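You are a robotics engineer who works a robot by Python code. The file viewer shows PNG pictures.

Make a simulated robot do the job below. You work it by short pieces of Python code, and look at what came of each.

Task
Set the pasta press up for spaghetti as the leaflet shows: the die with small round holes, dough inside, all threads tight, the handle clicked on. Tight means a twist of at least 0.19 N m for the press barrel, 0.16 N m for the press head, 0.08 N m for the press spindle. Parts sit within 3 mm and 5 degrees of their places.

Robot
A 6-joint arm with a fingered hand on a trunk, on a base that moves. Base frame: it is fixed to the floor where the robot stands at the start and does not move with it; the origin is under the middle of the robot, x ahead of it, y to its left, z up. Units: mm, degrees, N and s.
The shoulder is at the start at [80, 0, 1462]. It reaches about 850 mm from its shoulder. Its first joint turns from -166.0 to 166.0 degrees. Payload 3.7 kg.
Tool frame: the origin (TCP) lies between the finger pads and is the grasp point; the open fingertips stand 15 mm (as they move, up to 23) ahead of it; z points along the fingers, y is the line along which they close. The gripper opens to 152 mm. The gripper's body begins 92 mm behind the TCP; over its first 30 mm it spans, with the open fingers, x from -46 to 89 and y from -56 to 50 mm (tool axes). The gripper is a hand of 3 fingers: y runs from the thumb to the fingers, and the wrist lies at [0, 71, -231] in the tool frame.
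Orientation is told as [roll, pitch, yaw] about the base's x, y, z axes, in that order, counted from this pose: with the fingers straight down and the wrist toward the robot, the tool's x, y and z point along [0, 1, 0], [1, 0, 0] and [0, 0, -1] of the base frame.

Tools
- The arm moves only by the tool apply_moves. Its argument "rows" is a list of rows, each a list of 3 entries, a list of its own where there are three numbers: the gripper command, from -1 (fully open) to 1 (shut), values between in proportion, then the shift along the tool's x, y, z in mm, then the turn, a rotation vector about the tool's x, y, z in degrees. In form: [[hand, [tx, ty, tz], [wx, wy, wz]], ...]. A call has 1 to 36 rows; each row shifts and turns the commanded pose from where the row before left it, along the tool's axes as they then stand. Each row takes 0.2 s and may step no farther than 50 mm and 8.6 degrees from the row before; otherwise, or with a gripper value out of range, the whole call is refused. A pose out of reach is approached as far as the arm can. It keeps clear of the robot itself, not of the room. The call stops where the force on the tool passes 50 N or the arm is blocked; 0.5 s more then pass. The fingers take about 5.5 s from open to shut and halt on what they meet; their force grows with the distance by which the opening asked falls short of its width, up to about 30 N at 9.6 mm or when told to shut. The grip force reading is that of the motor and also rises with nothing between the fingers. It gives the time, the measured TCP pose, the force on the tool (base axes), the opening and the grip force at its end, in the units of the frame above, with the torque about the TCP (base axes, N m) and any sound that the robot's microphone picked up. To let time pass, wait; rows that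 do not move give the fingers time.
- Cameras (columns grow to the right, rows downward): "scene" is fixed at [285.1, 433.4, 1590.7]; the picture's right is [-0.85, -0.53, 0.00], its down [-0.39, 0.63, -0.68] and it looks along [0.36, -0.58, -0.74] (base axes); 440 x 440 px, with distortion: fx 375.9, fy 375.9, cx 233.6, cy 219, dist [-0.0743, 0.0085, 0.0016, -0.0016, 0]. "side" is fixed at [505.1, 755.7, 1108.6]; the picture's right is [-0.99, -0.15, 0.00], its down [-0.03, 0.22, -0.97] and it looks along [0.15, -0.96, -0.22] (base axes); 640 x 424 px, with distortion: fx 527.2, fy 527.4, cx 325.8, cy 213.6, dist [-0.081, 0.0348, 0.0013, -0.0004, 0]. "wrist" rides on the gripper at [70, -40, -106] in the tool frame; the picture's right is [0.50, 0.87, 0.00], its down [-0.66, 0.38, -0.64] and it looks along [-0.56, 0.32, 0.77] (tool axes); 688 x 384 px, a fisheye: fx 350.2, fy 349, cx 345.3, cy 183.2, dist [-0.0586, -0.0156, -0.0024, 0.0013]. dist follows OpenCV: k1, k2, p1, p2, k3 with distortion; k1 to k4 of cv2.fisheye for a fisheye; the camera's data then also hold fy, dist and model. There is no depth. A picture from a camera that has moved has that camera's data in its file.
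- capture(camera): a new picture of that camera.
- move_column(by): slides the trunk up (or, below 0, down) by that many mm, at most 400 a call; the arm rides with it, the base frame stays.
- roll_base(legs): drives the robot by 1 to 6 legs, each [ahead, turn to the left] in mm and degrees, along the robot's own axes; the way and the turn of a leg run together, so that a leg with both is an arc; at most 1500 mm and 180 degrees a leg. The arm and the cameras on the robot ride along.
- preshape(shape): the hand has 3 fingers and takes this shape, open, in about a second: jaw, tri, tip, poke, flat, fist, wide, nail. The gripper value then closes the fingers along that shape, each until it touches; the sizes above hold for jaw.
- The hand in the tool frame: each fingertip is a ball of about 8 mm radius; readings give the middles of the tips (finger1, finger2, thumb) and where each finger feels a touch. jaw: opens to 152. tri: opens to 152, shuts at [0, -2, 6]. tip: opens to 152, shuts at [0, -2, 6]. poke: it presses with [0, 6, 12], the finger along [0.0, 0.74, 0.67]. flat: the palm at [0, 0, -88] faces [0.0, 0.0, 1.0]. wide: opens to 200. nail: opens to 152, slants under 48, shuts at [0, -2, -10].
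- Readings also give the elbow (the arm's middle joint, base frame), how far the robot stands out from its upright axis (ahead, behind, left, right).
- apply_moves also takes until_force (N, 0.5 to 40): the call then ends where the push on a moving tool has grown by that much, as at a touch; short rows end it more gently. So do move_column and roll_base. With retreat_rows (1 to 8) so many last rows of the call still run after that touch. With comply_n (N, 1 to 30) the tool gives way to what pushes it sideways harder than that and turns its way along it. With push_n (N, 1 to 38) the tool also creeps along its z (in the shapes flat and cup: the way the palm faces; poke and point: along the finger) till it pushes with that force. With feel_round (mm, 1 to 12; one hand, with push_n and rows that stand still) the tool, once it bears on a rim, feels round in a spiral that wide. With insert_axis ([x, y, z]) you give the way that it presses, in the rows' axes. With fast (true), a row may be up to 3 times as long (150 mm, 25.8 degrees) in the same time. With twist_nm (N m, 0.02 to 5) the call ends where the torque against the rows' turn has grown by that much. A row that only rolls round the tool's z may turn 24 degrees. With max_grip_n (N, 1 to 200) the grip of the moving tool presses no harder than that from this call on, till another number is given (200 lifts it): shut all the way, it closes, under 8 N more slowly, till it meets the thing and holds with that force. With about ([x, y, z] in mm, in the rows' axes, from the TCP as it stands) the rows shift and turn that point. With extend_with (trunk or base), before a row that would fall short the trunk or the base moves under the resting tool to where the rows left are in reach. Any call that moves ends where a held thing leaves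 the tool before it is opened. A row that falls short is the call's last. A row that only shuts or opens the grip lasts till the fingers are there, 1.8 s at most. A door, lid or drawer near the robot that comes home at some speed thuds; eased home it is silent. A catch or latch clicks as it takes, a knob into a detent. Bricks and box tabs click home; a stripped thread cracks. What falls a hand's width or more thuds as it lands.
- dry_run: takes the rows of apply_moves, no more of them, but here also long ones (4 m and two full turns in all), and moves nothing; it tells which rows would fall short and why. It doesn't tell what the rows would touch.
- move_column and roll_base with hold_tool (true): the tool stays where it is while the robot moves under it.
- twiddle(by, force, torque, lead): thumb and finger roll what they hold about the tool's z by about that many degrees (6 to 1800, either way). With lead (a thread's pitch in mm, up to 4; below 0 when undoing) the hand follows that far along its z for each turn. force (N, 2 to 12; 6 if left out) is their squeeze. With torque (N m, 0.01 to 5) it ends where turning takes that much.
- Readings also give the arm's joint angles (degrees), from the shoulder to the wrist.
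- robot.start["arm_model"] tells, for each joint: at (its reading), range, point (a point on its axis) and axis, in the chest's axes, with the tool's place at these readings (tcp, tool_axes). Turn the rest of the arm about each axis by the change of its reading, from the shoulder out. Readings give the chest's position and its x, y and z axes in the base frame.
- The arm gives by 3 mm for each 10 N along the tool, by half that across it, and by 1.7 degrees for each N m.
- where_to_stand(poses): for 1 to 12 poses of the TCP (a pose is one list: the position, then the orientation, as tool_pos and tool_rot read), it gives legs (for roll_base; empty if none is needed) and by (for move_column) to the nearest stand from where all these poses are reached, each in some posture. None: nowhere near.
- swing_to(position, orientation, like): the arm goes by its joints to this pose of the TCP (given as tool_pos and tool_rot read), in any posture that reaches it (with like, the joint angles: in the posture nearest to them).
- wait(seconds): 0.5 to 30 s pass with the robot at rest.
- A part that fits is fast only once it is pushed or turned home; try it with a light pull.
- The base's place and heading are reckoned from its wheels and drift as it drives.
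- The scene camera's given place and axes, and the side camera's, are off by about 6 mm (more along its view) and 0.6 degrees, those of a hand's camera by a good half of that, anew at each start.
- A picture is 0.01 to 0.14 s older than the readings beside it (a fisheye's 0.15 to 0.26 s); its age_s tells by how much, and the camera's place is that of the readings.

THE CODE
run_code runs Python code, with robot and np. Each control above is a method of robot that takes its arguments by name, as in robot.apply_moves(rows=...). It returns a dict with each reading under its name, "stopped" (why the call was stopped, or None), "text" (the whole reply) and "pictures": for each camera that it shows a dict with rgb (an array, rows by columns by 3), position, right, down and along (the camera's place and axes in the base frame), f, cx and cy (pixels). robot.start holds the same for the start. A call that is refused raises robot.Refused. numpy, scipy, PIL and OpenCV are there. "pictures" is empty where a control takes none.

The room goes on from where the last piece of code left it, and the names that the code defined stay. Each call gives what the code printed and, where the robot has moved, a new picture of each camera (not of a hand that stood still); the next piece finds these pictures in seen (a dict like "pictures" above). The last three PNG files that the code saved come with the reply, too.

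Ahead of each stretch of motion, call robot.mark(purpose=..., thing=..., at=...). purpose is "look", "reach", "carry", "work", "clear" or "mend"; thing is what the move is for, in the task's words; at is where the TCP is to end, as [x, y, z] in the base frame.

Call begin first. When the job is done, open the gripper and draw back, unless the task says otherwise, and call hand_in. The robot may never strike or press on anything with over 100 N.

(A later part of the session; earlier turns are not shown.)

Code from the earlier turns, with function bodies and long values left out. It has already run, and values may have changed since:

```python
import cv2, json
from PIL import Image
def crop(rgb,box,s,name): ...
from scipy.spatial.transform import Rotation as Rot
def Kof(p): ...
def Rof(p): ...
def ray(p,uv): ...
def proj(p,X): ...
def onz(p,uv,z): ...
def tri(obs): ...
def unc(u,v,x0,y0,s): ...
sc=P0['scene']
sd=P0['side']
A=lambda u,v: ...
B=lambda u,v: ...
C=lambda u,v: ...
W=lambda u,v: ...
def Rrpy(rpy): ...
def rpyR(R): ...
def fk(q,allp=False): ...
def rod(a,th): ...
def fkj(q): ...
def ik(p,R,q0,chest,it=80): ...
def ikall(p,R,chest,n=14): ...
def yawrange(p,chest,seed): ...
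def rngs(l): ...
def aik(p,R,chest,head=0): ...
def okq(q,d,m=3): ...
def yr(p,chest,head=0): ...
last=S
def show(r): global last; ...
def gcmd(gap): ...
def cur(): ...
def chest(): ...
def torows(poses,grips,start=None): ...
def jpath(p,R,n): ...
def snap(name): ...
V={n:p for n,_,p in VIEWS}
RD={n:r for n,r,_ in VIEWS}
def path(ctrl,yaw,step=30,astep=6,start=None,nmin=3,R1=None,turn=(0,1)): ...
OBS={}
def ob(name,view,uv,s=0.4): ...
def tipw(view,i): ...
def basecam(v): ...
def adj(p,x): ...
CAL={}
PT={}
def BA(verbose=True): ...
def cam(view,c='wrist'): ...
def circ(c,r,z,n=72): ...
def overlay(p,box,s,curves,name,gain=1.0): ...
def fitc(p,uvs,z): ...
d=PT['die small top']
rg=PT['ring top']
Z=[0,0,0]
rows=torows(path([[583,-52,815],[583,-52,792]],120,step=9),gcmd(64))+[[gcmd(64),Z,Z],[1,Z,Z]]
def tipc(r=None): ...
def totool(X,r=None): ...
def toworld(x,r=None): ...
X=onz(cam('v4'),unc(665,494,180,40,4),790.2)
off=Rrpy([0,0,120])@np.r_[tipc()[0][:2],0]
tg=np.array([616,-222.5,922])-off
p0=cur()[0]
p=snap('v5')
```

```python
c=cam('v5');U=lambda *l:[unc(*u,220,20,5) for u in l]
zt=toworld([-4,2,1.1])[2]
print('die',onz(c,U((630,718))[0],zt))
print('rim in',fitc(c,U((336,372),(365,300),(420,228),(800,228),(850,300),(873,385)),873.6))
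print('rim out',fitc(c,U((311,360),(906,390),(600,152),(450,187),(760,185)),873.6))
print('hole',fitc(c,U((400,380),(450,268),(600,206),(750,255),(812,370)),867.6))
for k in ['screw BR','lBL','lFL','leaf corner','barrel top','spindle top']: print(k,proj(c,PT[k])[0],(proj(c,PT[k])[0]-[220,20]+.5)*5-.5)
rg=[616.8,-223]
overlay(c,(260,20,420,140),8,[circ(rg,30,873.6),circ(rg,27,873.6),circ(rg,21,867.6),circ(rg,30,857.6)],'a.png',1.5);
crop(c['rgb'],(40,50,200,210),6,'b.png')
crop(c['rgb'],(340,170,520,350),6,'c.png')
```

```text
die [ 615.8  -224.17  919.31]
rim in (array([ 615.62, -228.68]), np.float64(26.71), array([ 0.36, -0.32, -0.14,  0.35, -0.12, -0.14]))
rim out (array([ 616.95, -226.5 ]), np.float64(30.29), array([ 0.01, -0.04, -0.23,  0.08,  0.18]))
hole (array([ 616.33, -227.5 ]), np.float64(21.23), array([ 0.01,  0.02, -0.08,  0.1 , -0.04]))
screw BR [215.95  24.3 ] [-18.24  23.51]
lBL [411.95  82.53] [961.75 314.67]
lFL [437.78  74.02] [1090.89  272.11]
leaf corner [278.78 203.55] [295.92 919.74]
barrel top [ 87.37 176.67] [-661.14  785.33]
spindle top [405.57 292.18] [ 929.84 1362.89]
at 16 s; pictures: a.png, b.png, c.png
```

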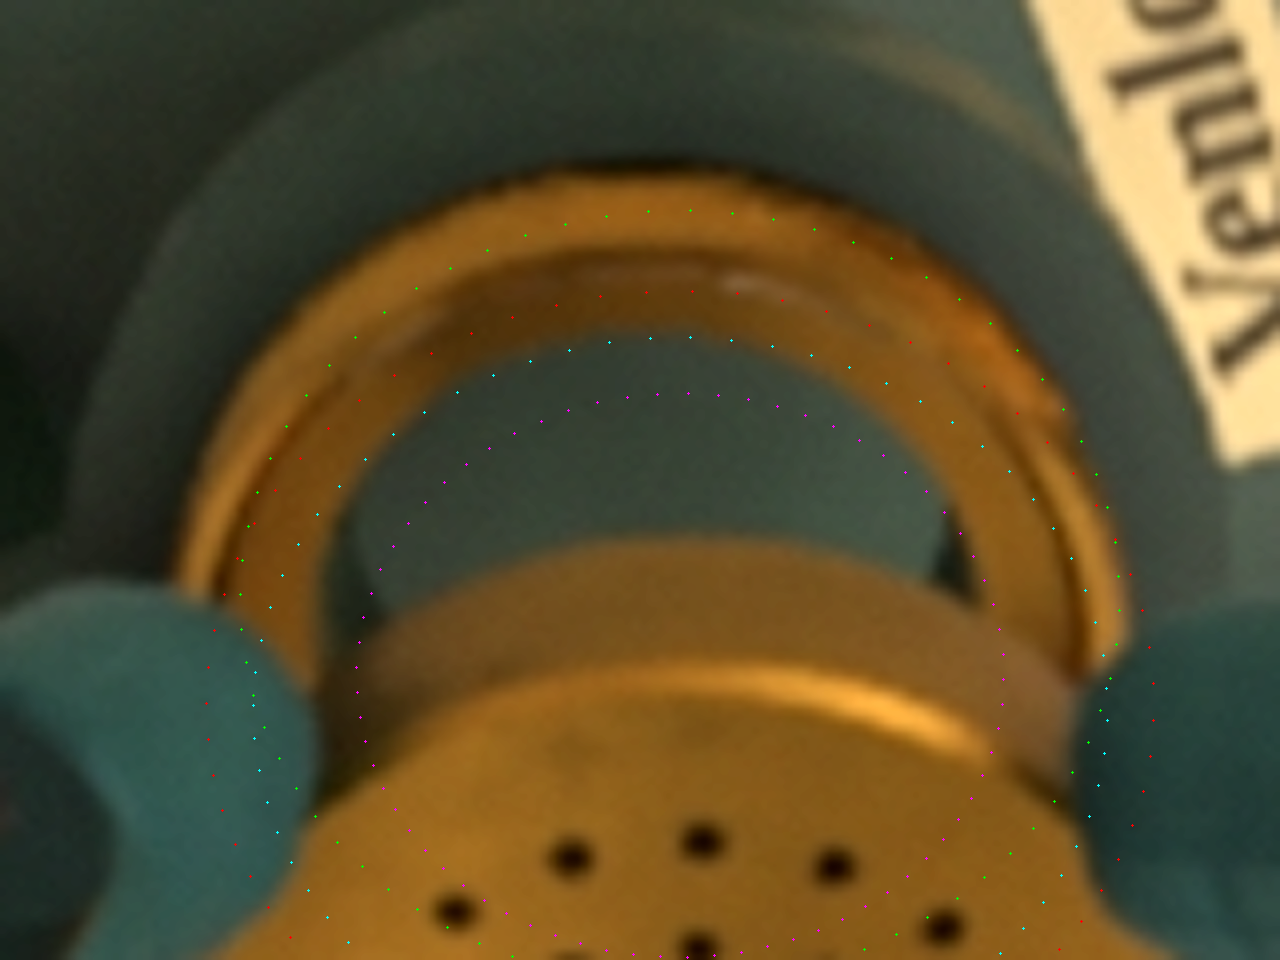

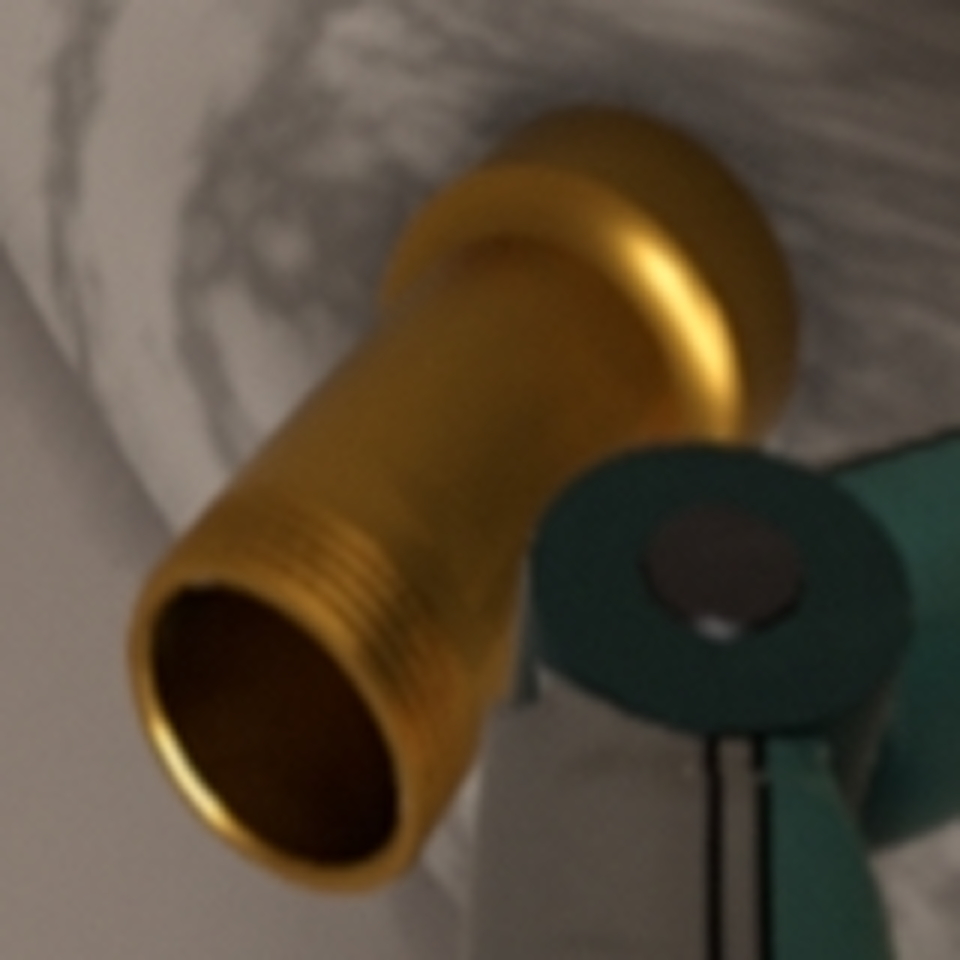

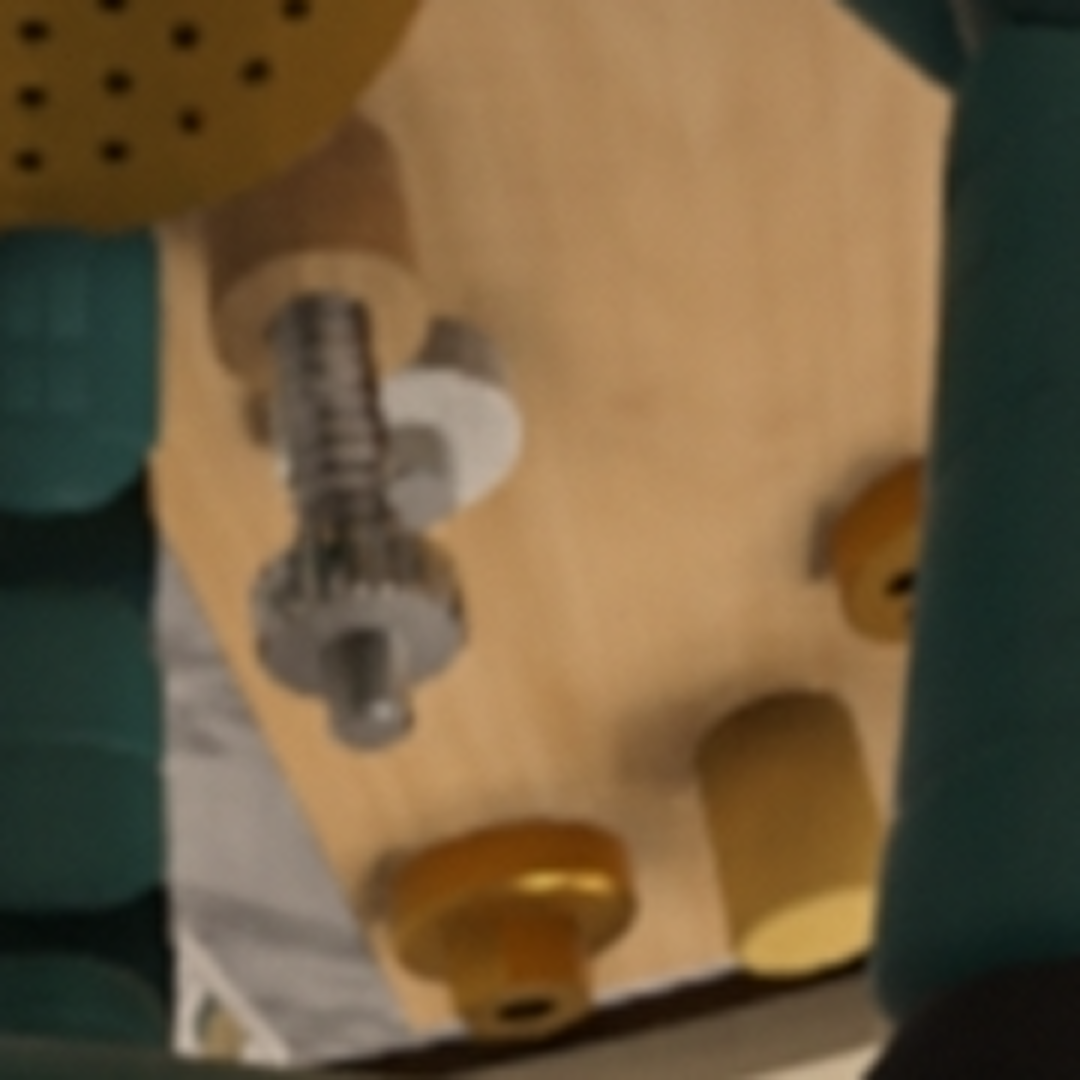

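```python
for v in V:
    p=V[v]['wrist'];r=RD[v];Rt=Rrpy(r['tool_rot'])
    print(v,totool(p['position'],r),Rot.from_matrix(Rt.T@Rof(p).T).as_euler('xyz',degrees=True),p['age_s'])
ob('lBL','v5',unc(968,294,220,20,5));ob('lFL','v5',unc(1081,258,220,20,5));ob('leaf corner','v5',unc(277,903,220,20,5),.7)
ob('barrel top','v5',unc(268,732,40,50,6),.7);ob('spindle top','v5',unc(370,727,340,170,6));ob('head top','v5',unc(526,1008,340,170,6));ob('screw BR','v5',(215,20),.8)
BA()
```

```text
start [  70.41  -40.3  -106.12] [-39.92   0.07  59.96] 0.193
rolled [  72.27  -41.32 -105.72] [-39.99  -0.25  60.04] 0.204
v1 [  70.8   -38.61 -104.39] [-40.02   0.06  60.01] 0.206
v2 [  68.62  -41.11 -106.84] [-40.08   0.09  60.  ] 0.18
v3 [  69.91  -40.88 -105.43] [-40.01   0.08  60.03] 0.181
v4 [  68.41  -39.67 -105.63] [-39.99   0.13  60.1 ] 0.173
v5 [  70.76  -39.51 -106.23] [-40.05  -0.04  60.05] 0.175
{'scene': array([-1.09, -1.73,  5.98,  0.03, -0.51, -0.39]), 'side': array([-1.92,  1.04,  3.94, -0.43, -0.07, -0.1 ]), 'wrist': array([ 1.2 ,  2.37, -1.73, -0.23, -0.27,  0.05])} [0.76 0.83 0.85 0.15 0.18 0.15]
{'start': array([ 2.53, -1.38, -0.51,  0.04,  0.08, -0.03]), 'v1': array([-0.57,  0.13, -0.35, -0.09, -0.31,  0.17]), 'v2': array([-0.18, -0.73, -0.31,  0.09, -0.01,  0.05]), 'v3': array([ 0.21, -0.07,  0.26,  0.08,  0.01, -0.04]), 'v5': array([ 0.47,  0.75,  0.4 , -0.11,  0.13, -0.21])}
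barrel top [ 805.08 -286.68  871.79] [1.34 1.29 1.2 ] [('scene', 0.1), ('side', 0.0), ('start', 0.1), ('v1', 1.1), ('v5', 0.4)]
ring top [ 617.19 -223.57  872.8 ] [0.78 0.96 0.92] [('scene', 0.2), ('side', 0.1), ('v1', 0.2)]
spindle top [655.23 -62.49 880.98] [0.74 0.85 0.86] [('scene', 0.9), ('side', 0.6), ('v2', 0.3), ('v5', 0.8)]
piston top [663.47  -5.17 799.53] [0.85 0.96 0.98] [('scene', 0.2), ('side', 0.3), ('v1', 1.9), ('v2', 0.2), ('v3', 0.3)]
die small top [583.57 -51.04 788.79] [0.65 0.81 0.97] [('scene', 0.3), ('side', 0.4), ('v1', 0.4), ('v2', 0.2), ('v3', 0.2)]
die 5 top [574.4  105.02 789.09] [0.83 1.23 0.98] [('scene', 0.3), ('side', 0.8), ('v2', 0.4), ('v3', 0.2)]
die slot top [608.61 280.14 788.82] [1.17 1.79 1.  ] [('scene', 0.3), ('side', 0.1), ('v2', 0.9), ('v3', 1.5)]
dough top [630.22 172.07 831.52] [0.97 1.43 0.93] [('scene', 0.2), ('side', 0.1), ('v2', 0.1)]
head top [714.12 203.4  814.53] [1.34 1.72 1.18] [('scene', 0.2), ('side', 0.2), ('v5', 0.2)]
handle hub top [ 555.76 -429.36  781.83] [1.23 1.84 1.6 ] [('scene', 0.3), ('side', 0.2), ('start', 0.2)]
screw FL [ 573.88 -153.37  776.77] [0.76 0.93 1.04] [('scene', 0.6), ('side', 0.1), ('v1', 0.2)]
screw BL [ 704.22 -174.13  776.69] [1.07 1.13 1.06] [('scene', 0.1), ('side', 0.3), ('v2', 0.2), ('v3', 0.5)]
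screw FR [ 555.11 -279.14  776.74] [0.84 0.99 1.05] [('scene', 0.6), ('side', 0.3), ('v1', 0.1)]
board corner [491.32 -75.91 772.21] [0.86 0.93 1.34] [('scene', 0.3), ('side', 0.4), ('v3', 0.1)]
plate corner FL [ 560.4  -137.9   770.07] [1.54 4.17 2.65] [('scene', 0.6), ('side', 0.4)]
plate corner BL [ 720.1  -161.63  769.24] [2.05 4.29 2.78] [('scene', 0.1), ('side', 0.1)]
plate corner FR [ 538.25 -292.61  770.6 ] [1.64 4.87 2.9 ] [('scene', 0.0), ('side', 0.0)]
leaf corner [ 761.97 -115.62  765.86] [1.3  1.14 1.47] [('scene', 0.5), ('side', 0.5), ('v1', 0.8), ('v2', 0.2), ('v5', 0.7)]
screw BR [ 685.77 -298.74  776.74] [1.13 1.13 1.06] [('v1', 0.2), ('start', 0.1), ('v5', 0.6)]
lFR [ 547.91 -259.63  774.67] [0.87 0.97 1.37] [('v1', 0.0), ('scene', 0.2)]
lBR [ 569.91 -263.04  774.66] [0.9  0.98 1.37] [('v1', 0.1), ('scene', 0.4)]
lBL [ 581.85 -174.52  774.71] [0.95 0.96 1.36] [('v1', 1.7), ('scene', 0.2), ('v5', 1.1)]
lFL [ 561.51 -171.54  774.63] [0.77 0.94 1.36] [('v1', 0.3), ('scene', 0.4), ('v5', 0.3)]
board BR [ 694.06 -114.97  772.19] [1.15 1.04 1.35] [('v1', 0.7), ('v2', 0.4)]
side [ 0.38 -0.59]
side [-0.01  0.1 ]
side [-1.   -0.49]
side [1.1  0.21]
side [-0.09 -0.33]
side [-0.03  0.01]
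side [-0.3   0.51]
v2 [ 1.48 -3.29]
v2 [-2.19  0.12]
v2 [0.71 1.86]
at 16 s; pictures: none, as the robot has not moved
```

```python
CAMT=np.array([70.0,-40.3,-105.8]);RCT=Rot.from_euler('xyz',[-40,0.04,60.02],degrees=True).as_matrix()
def fused(v):
    p=V[v]['wrist'];r=RD[v]
    Rt=Rot.from_matrix([Rrpy(r['tool_rot']),Rof(p).T@RCT.T]).mean().as_matrix()
    return 0.5*(np.array(r['tool_pos'])+p['position']-Rt@CAMT),Rt
def line(p0,R,dz,step):
    n=int(np.ceil(abs(dz)/step));return [(np.array(p0)+[0,0,dz*(i+1)/n],R) for i in range(n)]
p0=cur()[0];tg=p0+[1.1,-2.6,-26]
ps=path([p0+[1.1,-2.6,-12],tg],120,step=7);ps+=line(tg,ps[-1][1],-12,1.5)
robot.mark(purpose='carry',thing='die with small round holes',at=(tg+[0,0,-9]).tolist())
show(robot.apply_moves(rows=torows(ps,1),until_force=3.5))
p=snap('v6');print(fused('v6')[0],tipc(),toworld(tipc()[0]))
crop(p['wrist']['rgb'],(220,20,480,240),5,'a.png')
crop(p['side']['rgb'],(290,160,410,250),8,'b.png')
```

```text
clock=19.1 tool_pos=[615.8, -230.5, 886.0] tool_rot=[0.2, 0.0, 120.0] ft_force=[-0.3, -1.0, -2.8] ft_torque=[-0.05, 0.01, -0.01] finger_gap=48.4 finger_force=11.6
    fingertips: [[26.2, 14.6, 6.5], [-32.0, 17.3, 6.6], [-0.1, -30.2, 6.0]]
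    touch: [[19.6, 13.2, 6.8], [-26.8, 16.0, 6.0], [-0.8, -24.7, 5.1]]
    joint angles: [27.8, 13.9, 0.0, 104.0, -20.4, -83.0, -151.7]
    joints allow a turn about the tool's z of: [60.0, -20.0]
    chest position: [179.4, 1.5, 1347.6]
    stopped in row 12: the force on the tool changed by as much as was asked; the commanded pose now lies on the row's line, as far along as the tool got
[ 615.99 -229.54  885.57] (array([-3.55,  1.94,  6.37]), np.float64(32.32950300660107)) [ 617.88 -227.05  879.62]
at 19 s; pictures: scene, wrist, side, a.png, b.png
```

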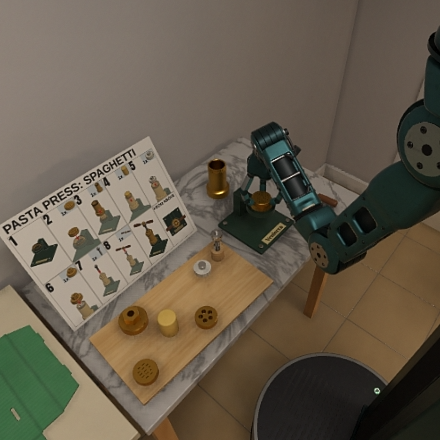

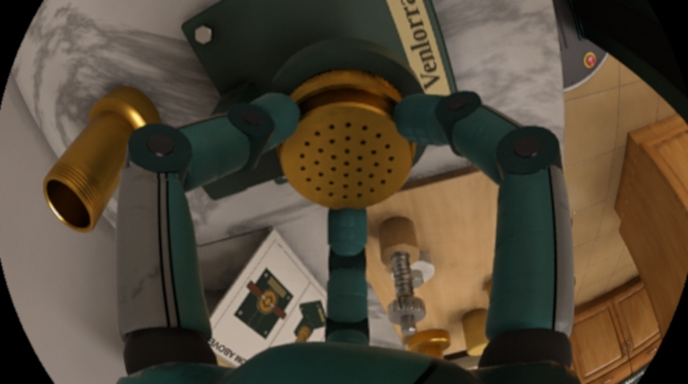

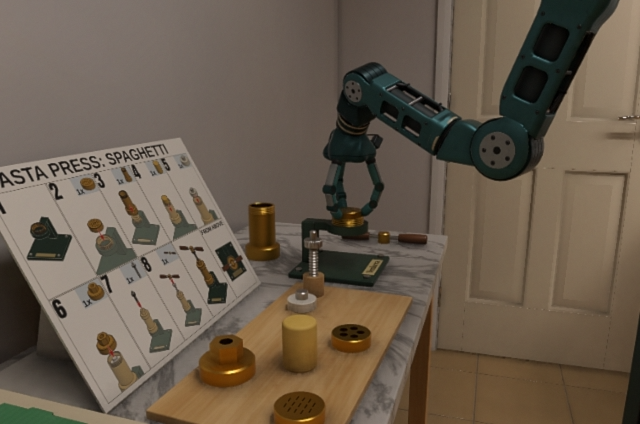

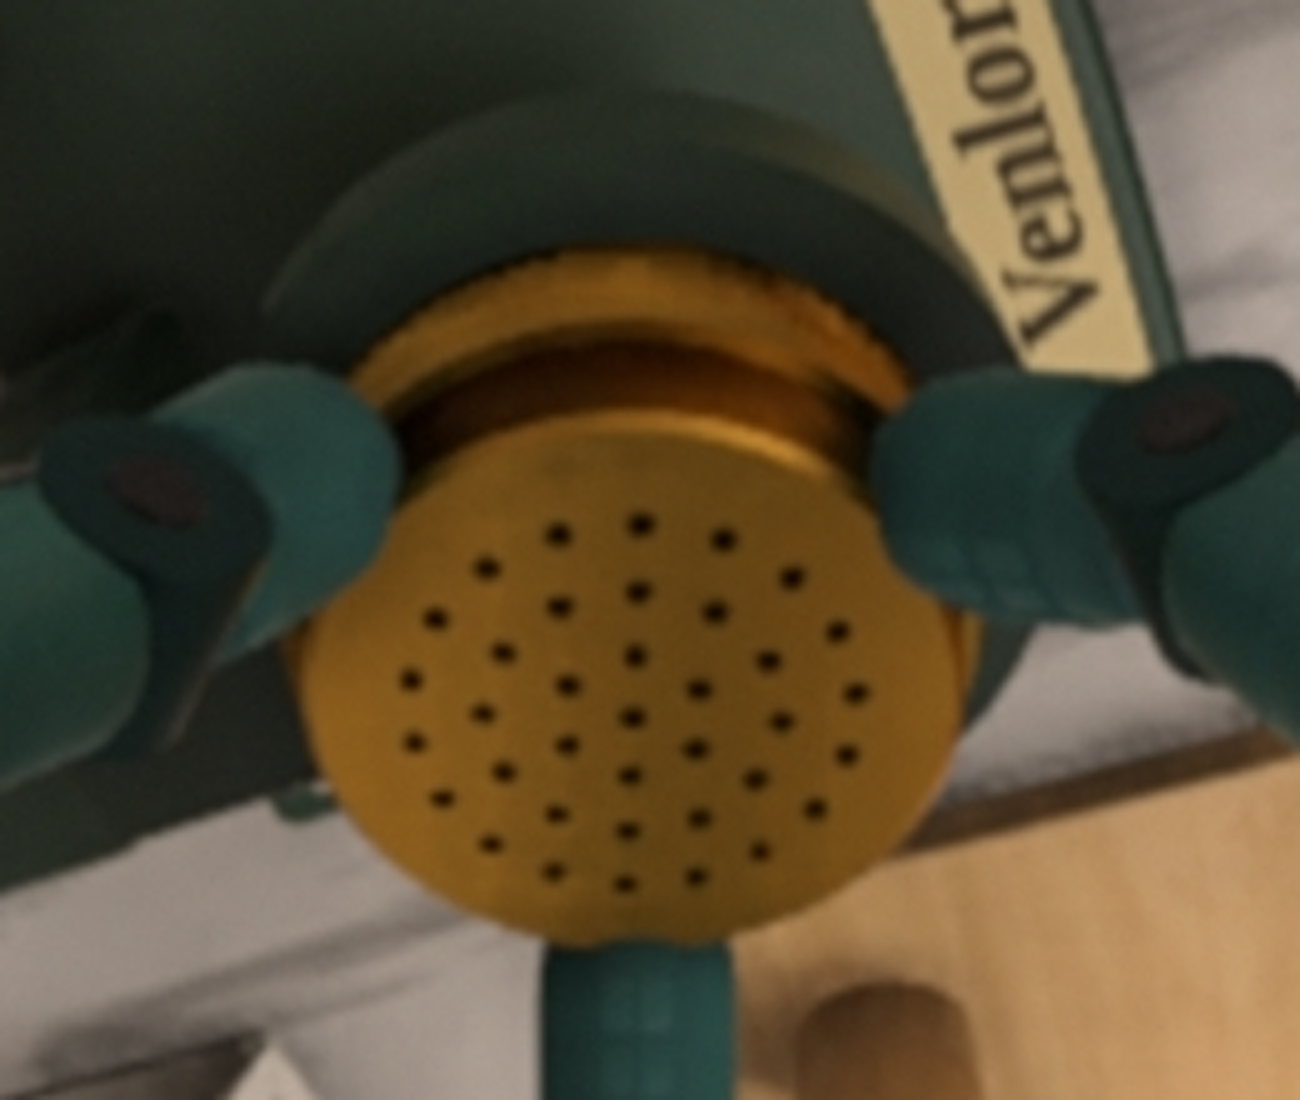

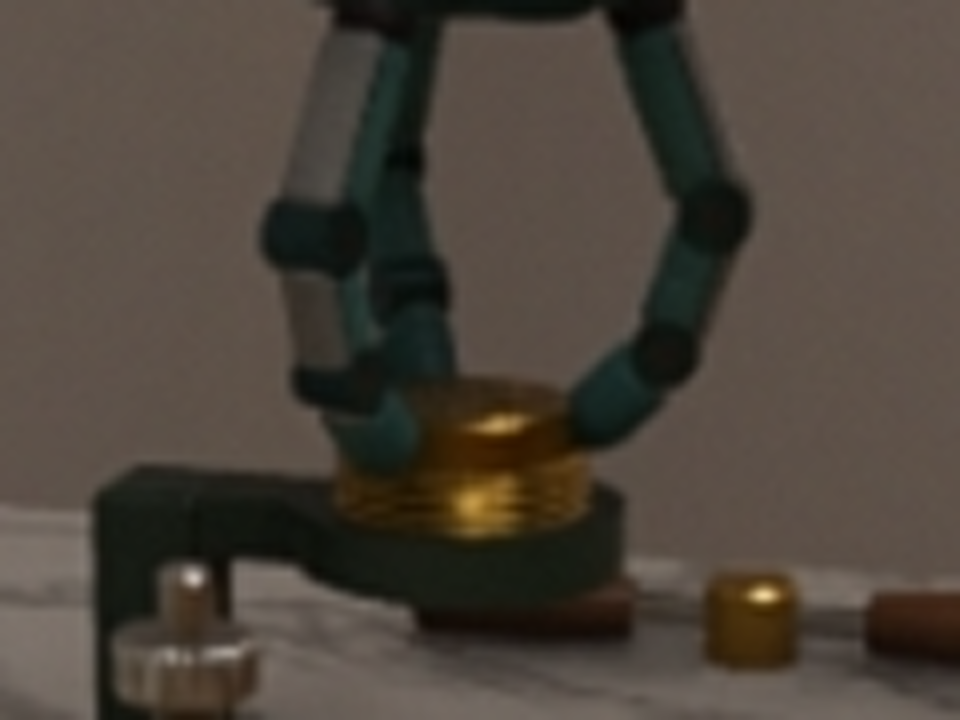

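```python
print(onz(cam('v6'),(68,204),872),onz(cam('v5'),unc(268,732,40,50,6),872))
p0,R0=cur()
robot.mark(purpose='clear',thing='die with small round holes',at=p0.tolist())
show(robot.apply_moves(rows=[[gcmd(66),Z,Z]]))
tg=np.array([804,-289,906.])
ps=path([p0+[0,0,45],[710,-258,940],tg+[-8,3,25],tg],125,step=24)
rows=torows(ps,gcmd(80))
d=robot.dry_run(rows=rows);print(d['text'])
if 'every row is in reach' in d['text']:
    robot.mark(purpose='reach',thing='press barrel',at=tg.tolist())
    show(robot.apply_moves(rows=rows))
    p=snap('v7');print(fused('v7')[0])
    crop(p['wrist']['rgb'],(220,20,480,240),5,'a.png')
    crop(p['side']['rgb'],(220,150,400,270),6,'b.png')
```

```text
[ 800.4  -287.04  872.  ] [ 803.7  -289.17  872.  ]
clock=20.4 tool_pos=[616.8, -228.7, 885.4] tool_rot=[0.1, 0.1, 120.0] ft_force=[0.3, 0.2, -0.6] ft_torque=[0.01, 0.0, 0.02] finger_gap=66.6 finger_force=0.0
    mean force: [-0.6, -0.33, -0.46]
    fingertips: [[36.0, 20.4, 5.6], [-36.2, 20.6, 6.7], [0.2, -40.3, 5.9]]
    joint angles: [27.7, 13.9, 0.0, 103.9, -20.4, -82.9, -151.6]
    joints allow a turn about the tool's z of: [60.0, -20.0]
    chest position: [179.4, 1.6, 1347.6]
every row is in reach
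fingertips at the last pose, as now bent (base frame): [[762.0, -292.0, 901.0], [821.0, -251.0, 901.0], [827.0, -322.0, 901.0]]
clock=22.9 tool_pos=[804.8, -287.8, 908.2] tool_rot=[-0.3, 0.0, 125.1] ft_force=[-0.5, -0.1, 0.5] ft_torque=[0.02, -0.03, -0.01] finger_gap=79.5 finger_force=0.0
    fingertips: [[41.6, 24.0, 5.6], [-42.4, 24.6, 6.0], [-0.1, -47.8, 5.9]]
    joint angles: [24.9, 52.6, 0.0, 38.7, -22.1, -57.3, -143.6]
    joints allow a turn about the tool's z of: [20.0, -20.0]
    chest position: [179.4, 1.6, 1347.6]
[ 804.5  -287.22  908.12]
at 23 s; pictures: scene, wrist, side, a.png, b.png
```

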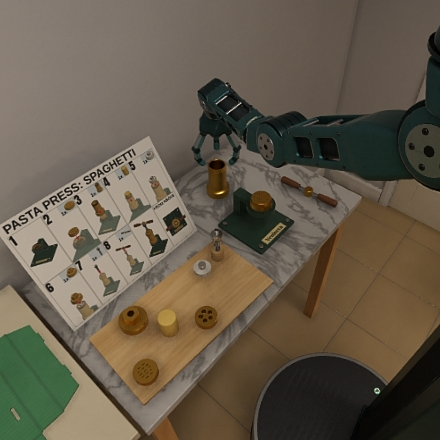

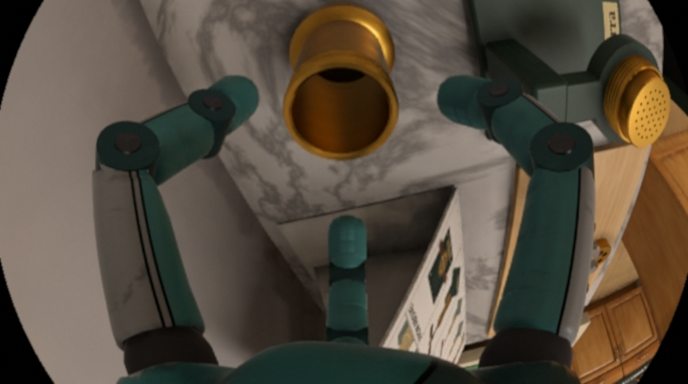

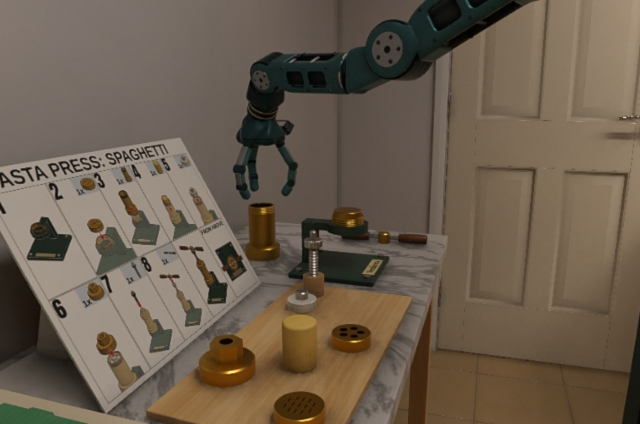

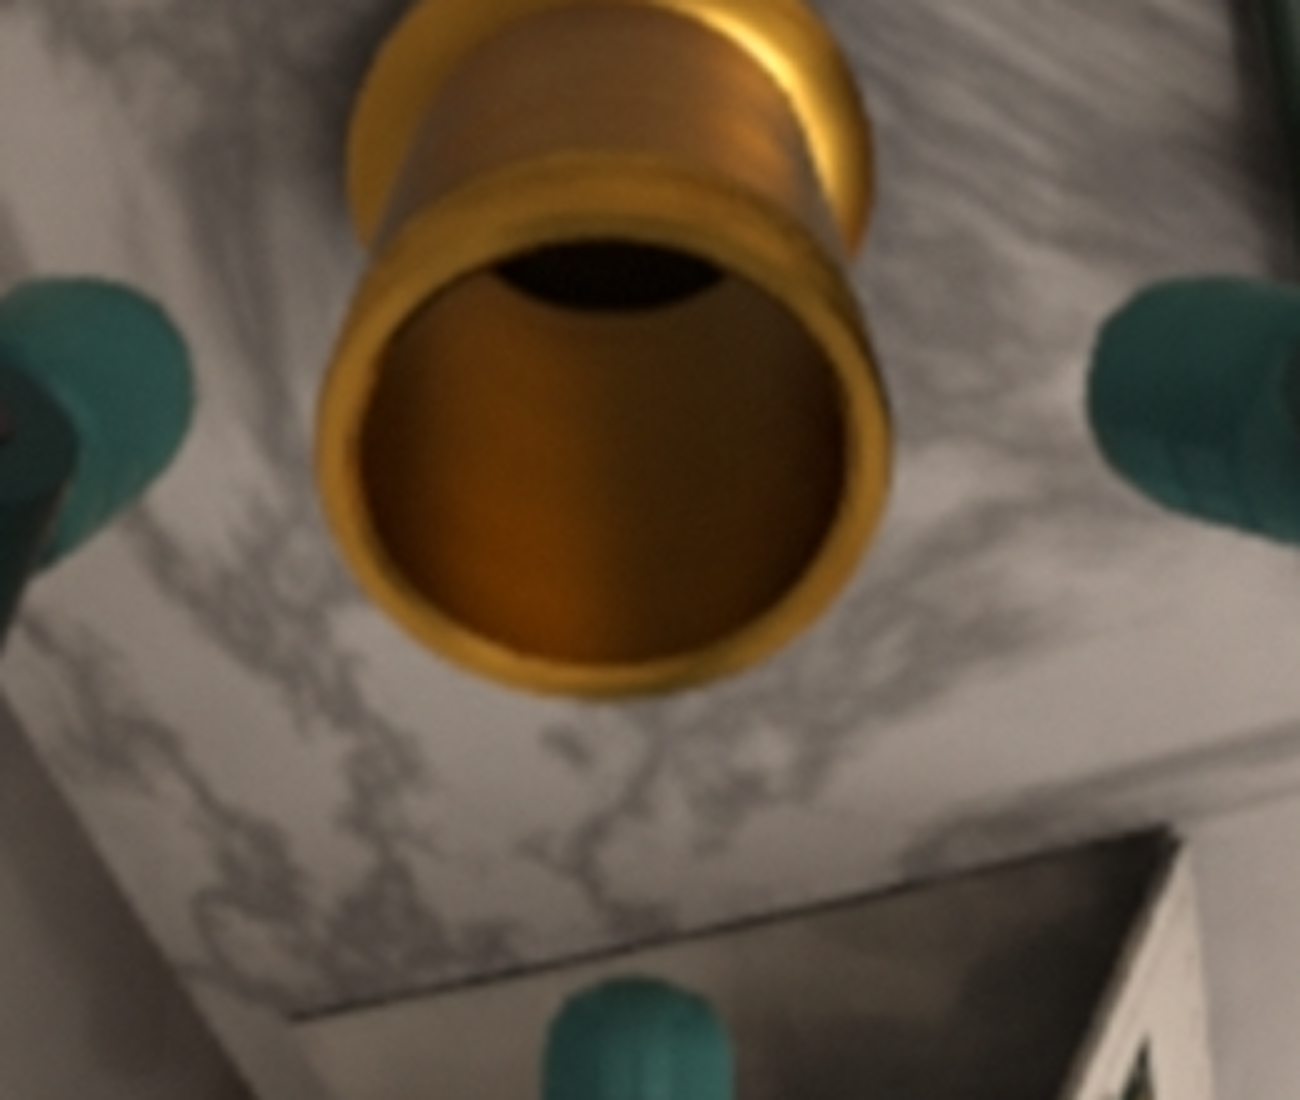

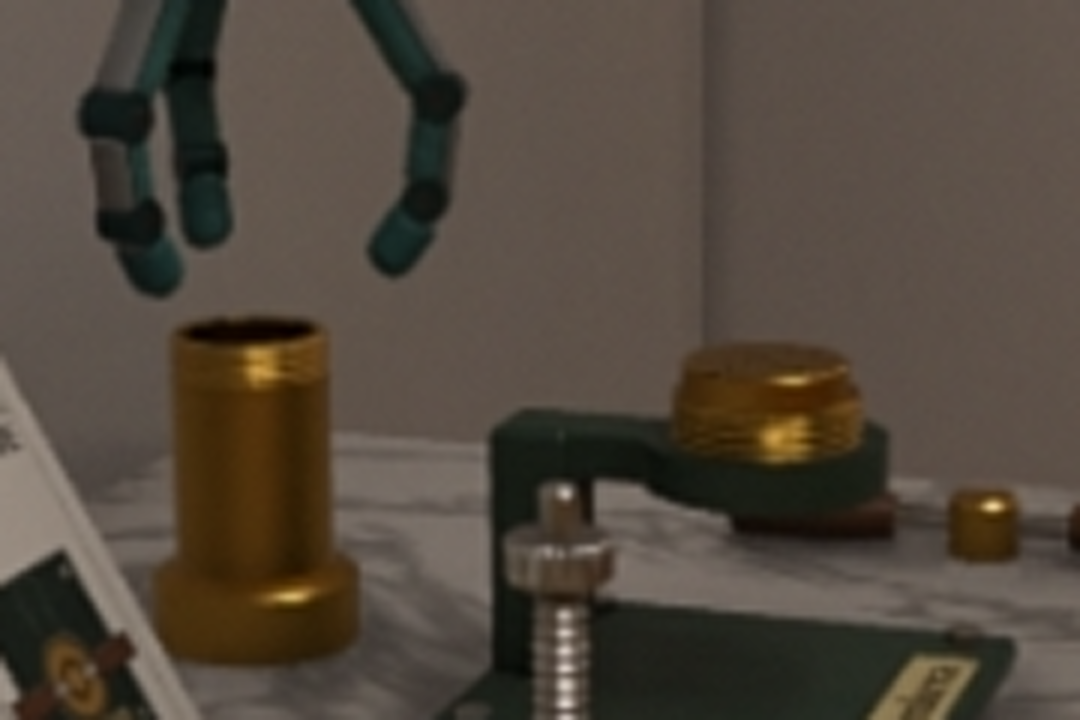

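```python
def fcam(v):
    p=dict(V[v]['wrist']);t,R=fused(v);p['position']=t+R@CAMT;p['right'],p['down'],p['along']=(R@RCT).T;return p
_fc={}
def basecam(v):
    if v=='scene':return sc
    if v=='side':return sd
    if v not in _fc:_fc[v]=fcam(v)
    return _fc[v]
def cam(view,c='wrist'): return adj(basecam(view) if c=='wrist' else V[view][c],CAL[c])
def ftool(v,X):
    t,R=fused(v);return R.T@(np.array(X)-t)
inn=U((361,455),(847,440),(604,238),(600,664),(430,305),(775,300),(440,603),(775,595))
cc=fitc(cam('v7'),inn,872);print(cc)
ob('barrel top','v7',proj(cam('v7'),[*cc[0],872])[0])
ob('leaf corner','v7',unc(1183,830,220,20,5),.8)
ob('leaf corner','v6',unc(269,1040,220,20,5),.8)
ob('screw BR','v6',(203,35.5),.7);ob('barrel top','v6',(68,205),.8)
ob('ring top','v5',proj(adj(V['v5']['wrist'],np.array([1.42,2.28,-1.37,-0.23,-0.35,0.12])),[616.8,-226.8,873.6])[0],.7)
OBS['lBL']=[o for o in OBS['lBL'] if o[0]!='v5']
BA()
cc=fitc(cam('v7'),inn,PT['barrel top'][2]);print(cc,ftool('v7',[*cc[0],PT['barrel top'][2]]))
b=cc[0];zb=PT['barrel top'][2]
cur_=[circ(b,22.5,zb),circ(b,26.5,zb),circ(b,35,zb-80),circ(b,35,zb-106)]
overlay(cam('v7'),(270,0,420,170),6,cur_,'a.png');overlay(cam('v7','side'),(230,190,300,270),12,cur_,'b.png',1.4);
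```

```text
(array([ 805.63, -289.03]), np.float64(22.9), array([-0.01,  0.04,  0.15,  0.48, -0.2 ,  0.13, -0.13, -0.47]))
{'scene': array([-0.91, -1.69,  4.14,  0.03, -0.53, -0.34]), 'side': array([-2.47,  0.09,  1.17, -0.5 , -0.06, -0.14]), 'wrist': array([ 0.8 ,  2.76, -2.42, -0.15, -0.26,  0.11])} [0.74 0.81 0.83 0.14 0.16 0.12]
{'start': array([ 1.97, -1.2 ,  0.26,  0.02,  0.04, -0.03]), 'v1': array([-0.73, -0.1 , -0.25, -0.03, -0.25,  0.24]), 'v2': array([-0.37, -0.25, -0.33,  0.03, -0.05,  0.03]), 'v3': array([ 0.23, -0.38,  0.45,  0.14,  0.02, -0.02]), 'v5': array([ 0.65,  0.53,  0.12, -0.06,  0.13, -0.12]), 'v6': array([-0.  ,  0.18, -0.02, -0.03,  0.01, -0.02]), 'v7': array([ 0.11,  0.14,  0.04, -0.01,  0.02, -0.  ])}
barrel top [ 806.27 -288.17  870.59] [0.76 0.95 0.98] [('scene', 0.1), ('side', 0.1), ('start', 0.1), ('v1', 1.1), ('v5', 0.0), ('v7', 0.1), ('v6', 0.4)]
ring top [ 617.58 -225.    871.99] [0.68 0.87 0.85] [('scene', 0.3), ('side', 0.1), ('v1', 0.7), ('v5', 0.7)]
spindle top [655.68 -62.64 880.6 ] [0.7  0.82 0.83] [('scene', 0.9), ('side', 0.6), ('v2', 0.3), ('v5', 0.9)]
piston top [663.93  -5.19 798.93] [0.79 0.88 0.87] [('scene', 0.2), ('side', 0.2), ('v1', 1.7), ('v2', 0.2), ('v3', 0.4)]
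die small top [583.68 -51.11 788.25] [0.66 0.78 0.87] [('scene', 0.3), ('side', 0.4), ('v1', 0.2), ('v2', 0.1), ('v3', 0.2)]
die 5 top [574.53 105.39 788.56] [0.8  1.09 0.88] [('scene', 0.3), ('side', 0.8), ('v2', 0.3), ('v3', 0.2)]
die slot top [608.96 280.85 788.27] [1.08 1.51 0.9 ] [('scene', 0.3), ('side', 0.1), ('v2', 0.9), ('v3', 1.4)]
dough top [630.6  172.5  831.11] [0.89 1.23 0.88] [('scene', 0.2), ('side', 0.1), ('v2', 0.1)]
head top [714.98 203.59 813.73] [1.15 1.49 1.07] [('scene', 0.2), ('side', 0.2), ('v5', 0.1)]
handle hub top [ 555.72 -430.8   780.69] [1.12 1.71 1.47] [('scene', 0.3), ('side', 0.2), ('start', 0.2)]
screw FL [ 573.98 -153.81  775.94] [0.74 0.92 0.87] [('scene', 0.6), ('side', 0.1), ('v1', 0.2)]
screw BL [ 704.87 -174.98  775.85] [0.96 1.03 0.88] [('scene', 0.1), ('side', 0.3), ('v2', 0.1), ('v3', 0.3)]
screw FR [ 555.01 -280.31  775.89] [0.77 0.95 0.88] [('scene', 0.5), ('side', 0.3), ('v1', 0.1)]
board corner [490.81 -75.99 771.54] [0.84 0.93 1.24] [('scene', 0.3), ('side', 0.5), ('v3', 0.2)]
plate corner FL [ 560.42 -138.18  769.32] [1.55 4.21 2.61] [('scene', 0.6), ('side', 0.4)]
plate corner BL [ 720.76 -162.34  768.19] [1.98 4.28 2.71] [('scene', 0.1), ('side', 0.1)]
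plate corner FR [ 538.18 -293.33  769.74] [1.62 4.87 2.84] [('scene', 0.1), ('side', 0.0)]
leaf corner [ 763.12 -116.23  764.6 ] [0.99 1.01 1.11] [('scene', 0.4), ('side', 0.7), ('v1', 0.9), ('v2', 0.2), ('v5', 0.6), ('v7', 0.3), ('v6', 0.7)]
screw BR [ 685.84 -300.18  775.91] [0.95 0.97 0.89] [('v1', 0.4), ('start', 0.1), ('v5', 0.6), ('v6', 0.3)]
lFR [ 547.87 -260.64  773.33] [0.81 0.94 1.26] [('v1', 0.1), ('scene', 0.3)]
lBR [ 570.01 -264.1   773.33] [0.84 0.94 1.26] [('v1', 0.1), ('scene', 0.4)]
lBL [ 583.81 -174.51  773.34] [0.84 0.96 1.25] [('v1', 0.1), ('scene', 0.5)]
lFL [ 561.35 -171.71  773.33] [0.73 0.92 1.24] [('v1', 0.1), ('scene', 0.3), ('v5', 0.1)]
board BR [ 694.54 -115.55  771.52] [1.09 0.96 1.25] [('v1', 0.7), ('v2', 0.4)]
side [ 0.52 -0.63]
side [0.03 0.05]
side [-1.03 -0.48]
side [1.27 0.19]
side [ 0.05 -0.37]
side [-0.02  0.01]
side [-0.3   0.58]
v2 [ 1.66 -3.48]
v2 [-2.6   0.22]
v2 [1.25 2.12]
(array([ 806.31, -288.47]), np.float64(23.22), array([ 0.  ,  0.04,  0.14,  0.48, -0.2 ,  0.12, -0.14, -0.47])) [-0.54 -2.1  37.53]
at 23 s; pictures: a.png, b.png
```

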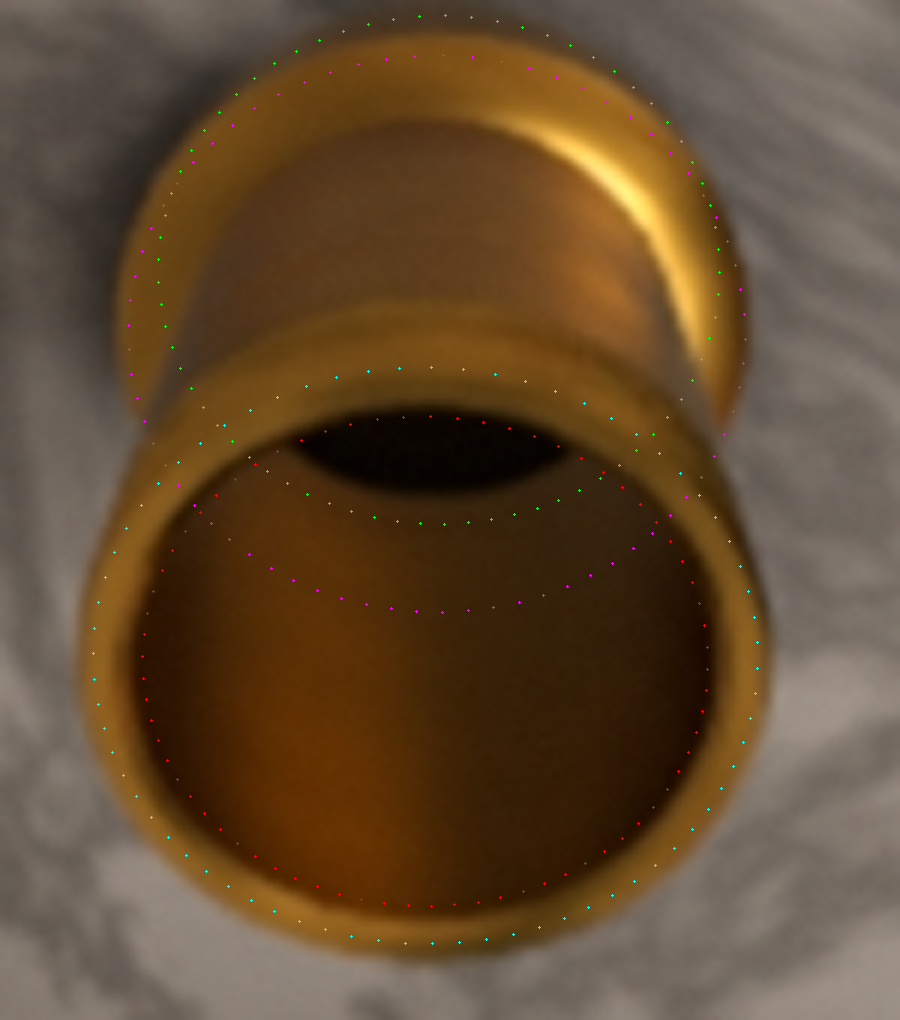

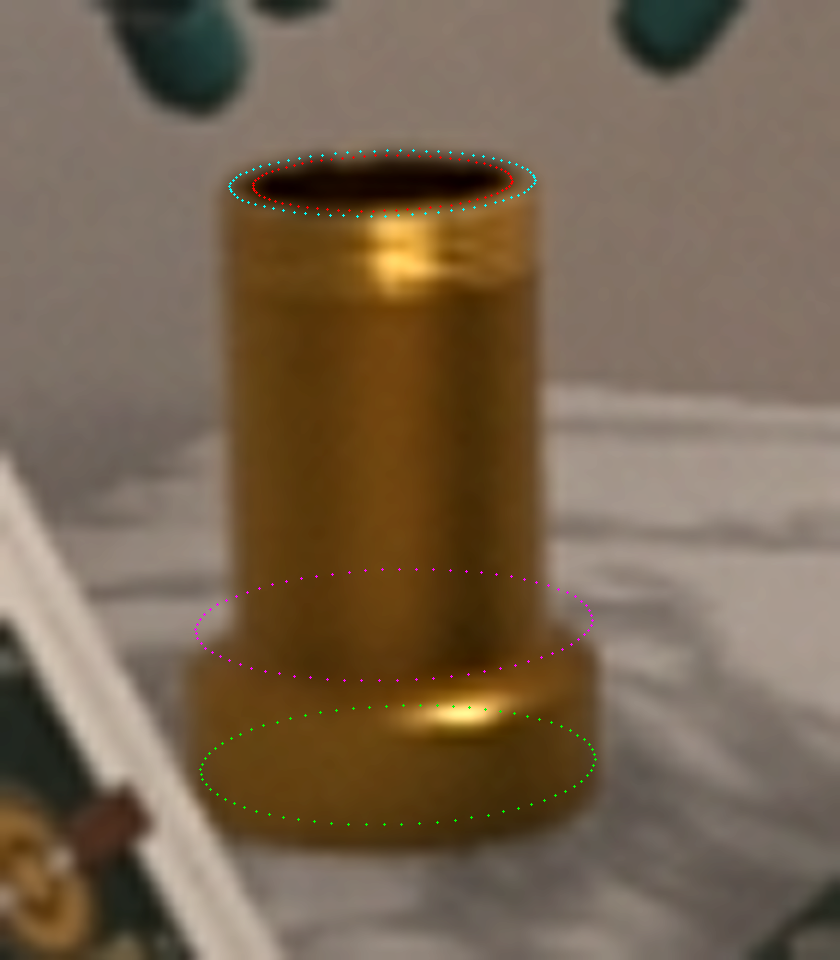

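```python
robot.mark(purpose='reach',thing='press barrel',at=[806,-288,855])
show(robot.move_column(by=-47))
p=snap('v8');print(fused('v8')[0],ftool('v8',[806.3,-288.4,850]))
cur_=[circ(b,23.2,zb),circ(b,27,zb),circ(b,36.5,zb-86),circ(b,36.5,zb-110)]
overlay(cam('v8'),(250,10,440,250),5,cur_,'a.png');
```

```text
clock=24.0 tool_pos=[804.9, -287.1, 860.9] tool_rot=[-0.3, 0.0, 125.2] ft_force=[-1.7, 0.4, -0.7] ft_torque=[-0.01, -0.01, 0.0] finger_gap=79.5 finger_force=0.0
    fingertips: [[41.6, 24.0, 5.6], [-42.4, 24.6, 6.0], [-0.1, -47.8, 5.9]]
    joint angles: [24.9, 52.3, 0.0, 39.0, -22.1, -57.3, -143.6]
    chest position: [179.1, 1.6, 1300.8]
[ 803.86 -286.61  861.01] [-0.88 -2.88 11.02]
at 24 s; pictures: scene, wrist, side, a.png
```

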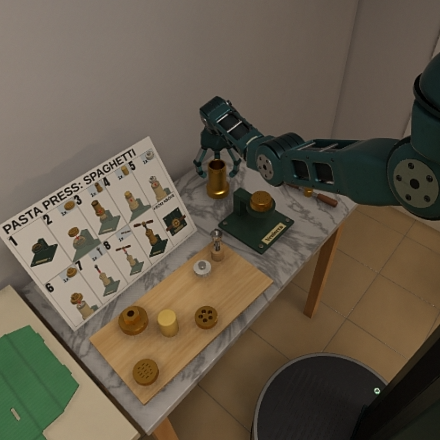

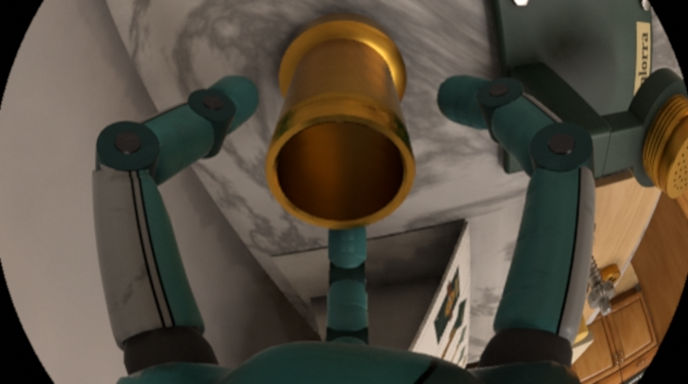

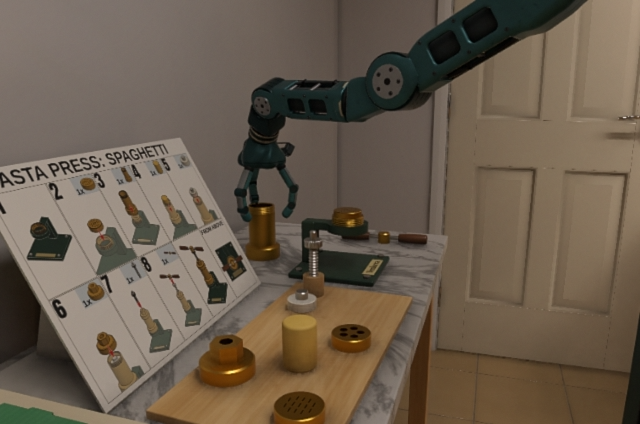

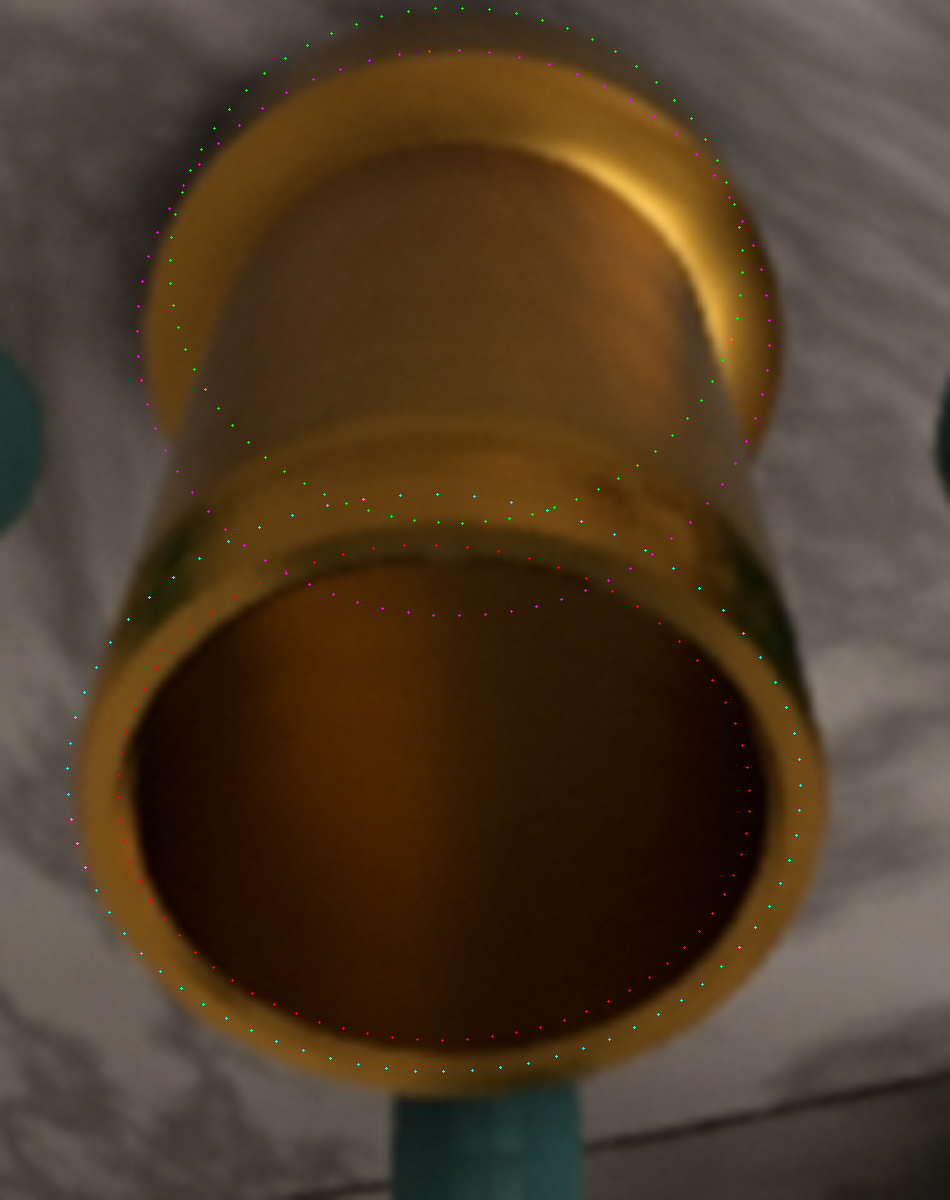

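```python
p0,R0=cur();tg=p0+R0@np.array([-1.4,-1.7,7])
show(robot.apply_moves(rows=torows(path([tg],125),gcmd(64))+[[1,Z,Z]],max_grip_n=25))
print(tipc())
p=snap('v9');w=p['wrist']['rgb']
if last['finger_force']>15 and 45<last['finger_gap']<58:
    robot.mark(purpose='carry',thing='press barrel',at=(cur()[0]+[0,0,160]).tolist())
    show(robot.move_column(by=160))
    p=snap('v10');print(tipc())
    crop(np.hstack([w[10:270,230:460],p['wrist']['rgb'][10:270,230:460]]),(0,0,460,260),3,'a.png')
```

```text
clock=26.0 tool_pos=[805.6, -287.8, 853.1] tool_rot=[0.0, 0.1, 124.9] ft_force=[0.8, -0.8, 0.1] ft_torque=[0.0, 0.0, -0.03] finger_gap=52.8 finger_force=25.1
    fingertips: [[27.4, 15.9, 5.2], [-28.7, 16.9, 5.1], [0.5, -34.1, 5.5]]
    touch: [[23.3, 14.3, 5.6], [-23.7, 15.1, 5.1], [0.2, -27.5, 4.9]]
    joint angles: [24.6, 53.9, 0.0, 34.0, -23.8, -54.4, -141.3]
    joints allow a turn about the tool's z of: [10.0, -20.0]
    chest position: [179.6, 1.2, 1300.8]
(array([-0.96, -1.08,  5.27]), np.float64(33.05473790117378))
clock=28.4 tool_pos=[806.6, -287.8, 1012.7] tool_rot=[0.1, 0.0, 124.9] ft_force=[0.1, -0.2, -7.8] ft_torque=[0.02, -0.03, 0.01] finger_gap=52.8 finger_force=25.2
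    fingertips: [[27.4, 15.9, 5.2], [-28.7, 16.9, 5.1], [0.5, -34.1, 5.5]]
    touch: [[24.1, 13.7, 5.2], [-23.4, 14.3, 5.1], [0.1, -28.0, 4.3]]
    joint angles: [24.6, 53.7, 0.0, 34.6, -23.7, -54.7, -141.5]
    chest position: [180.7, 1.0, 1460.3]
(array([-0.96, -1.08,  5.27]), np.float64(33.05473790117378))
at 28 s; pictures: scene, wrist, side, a.png
```

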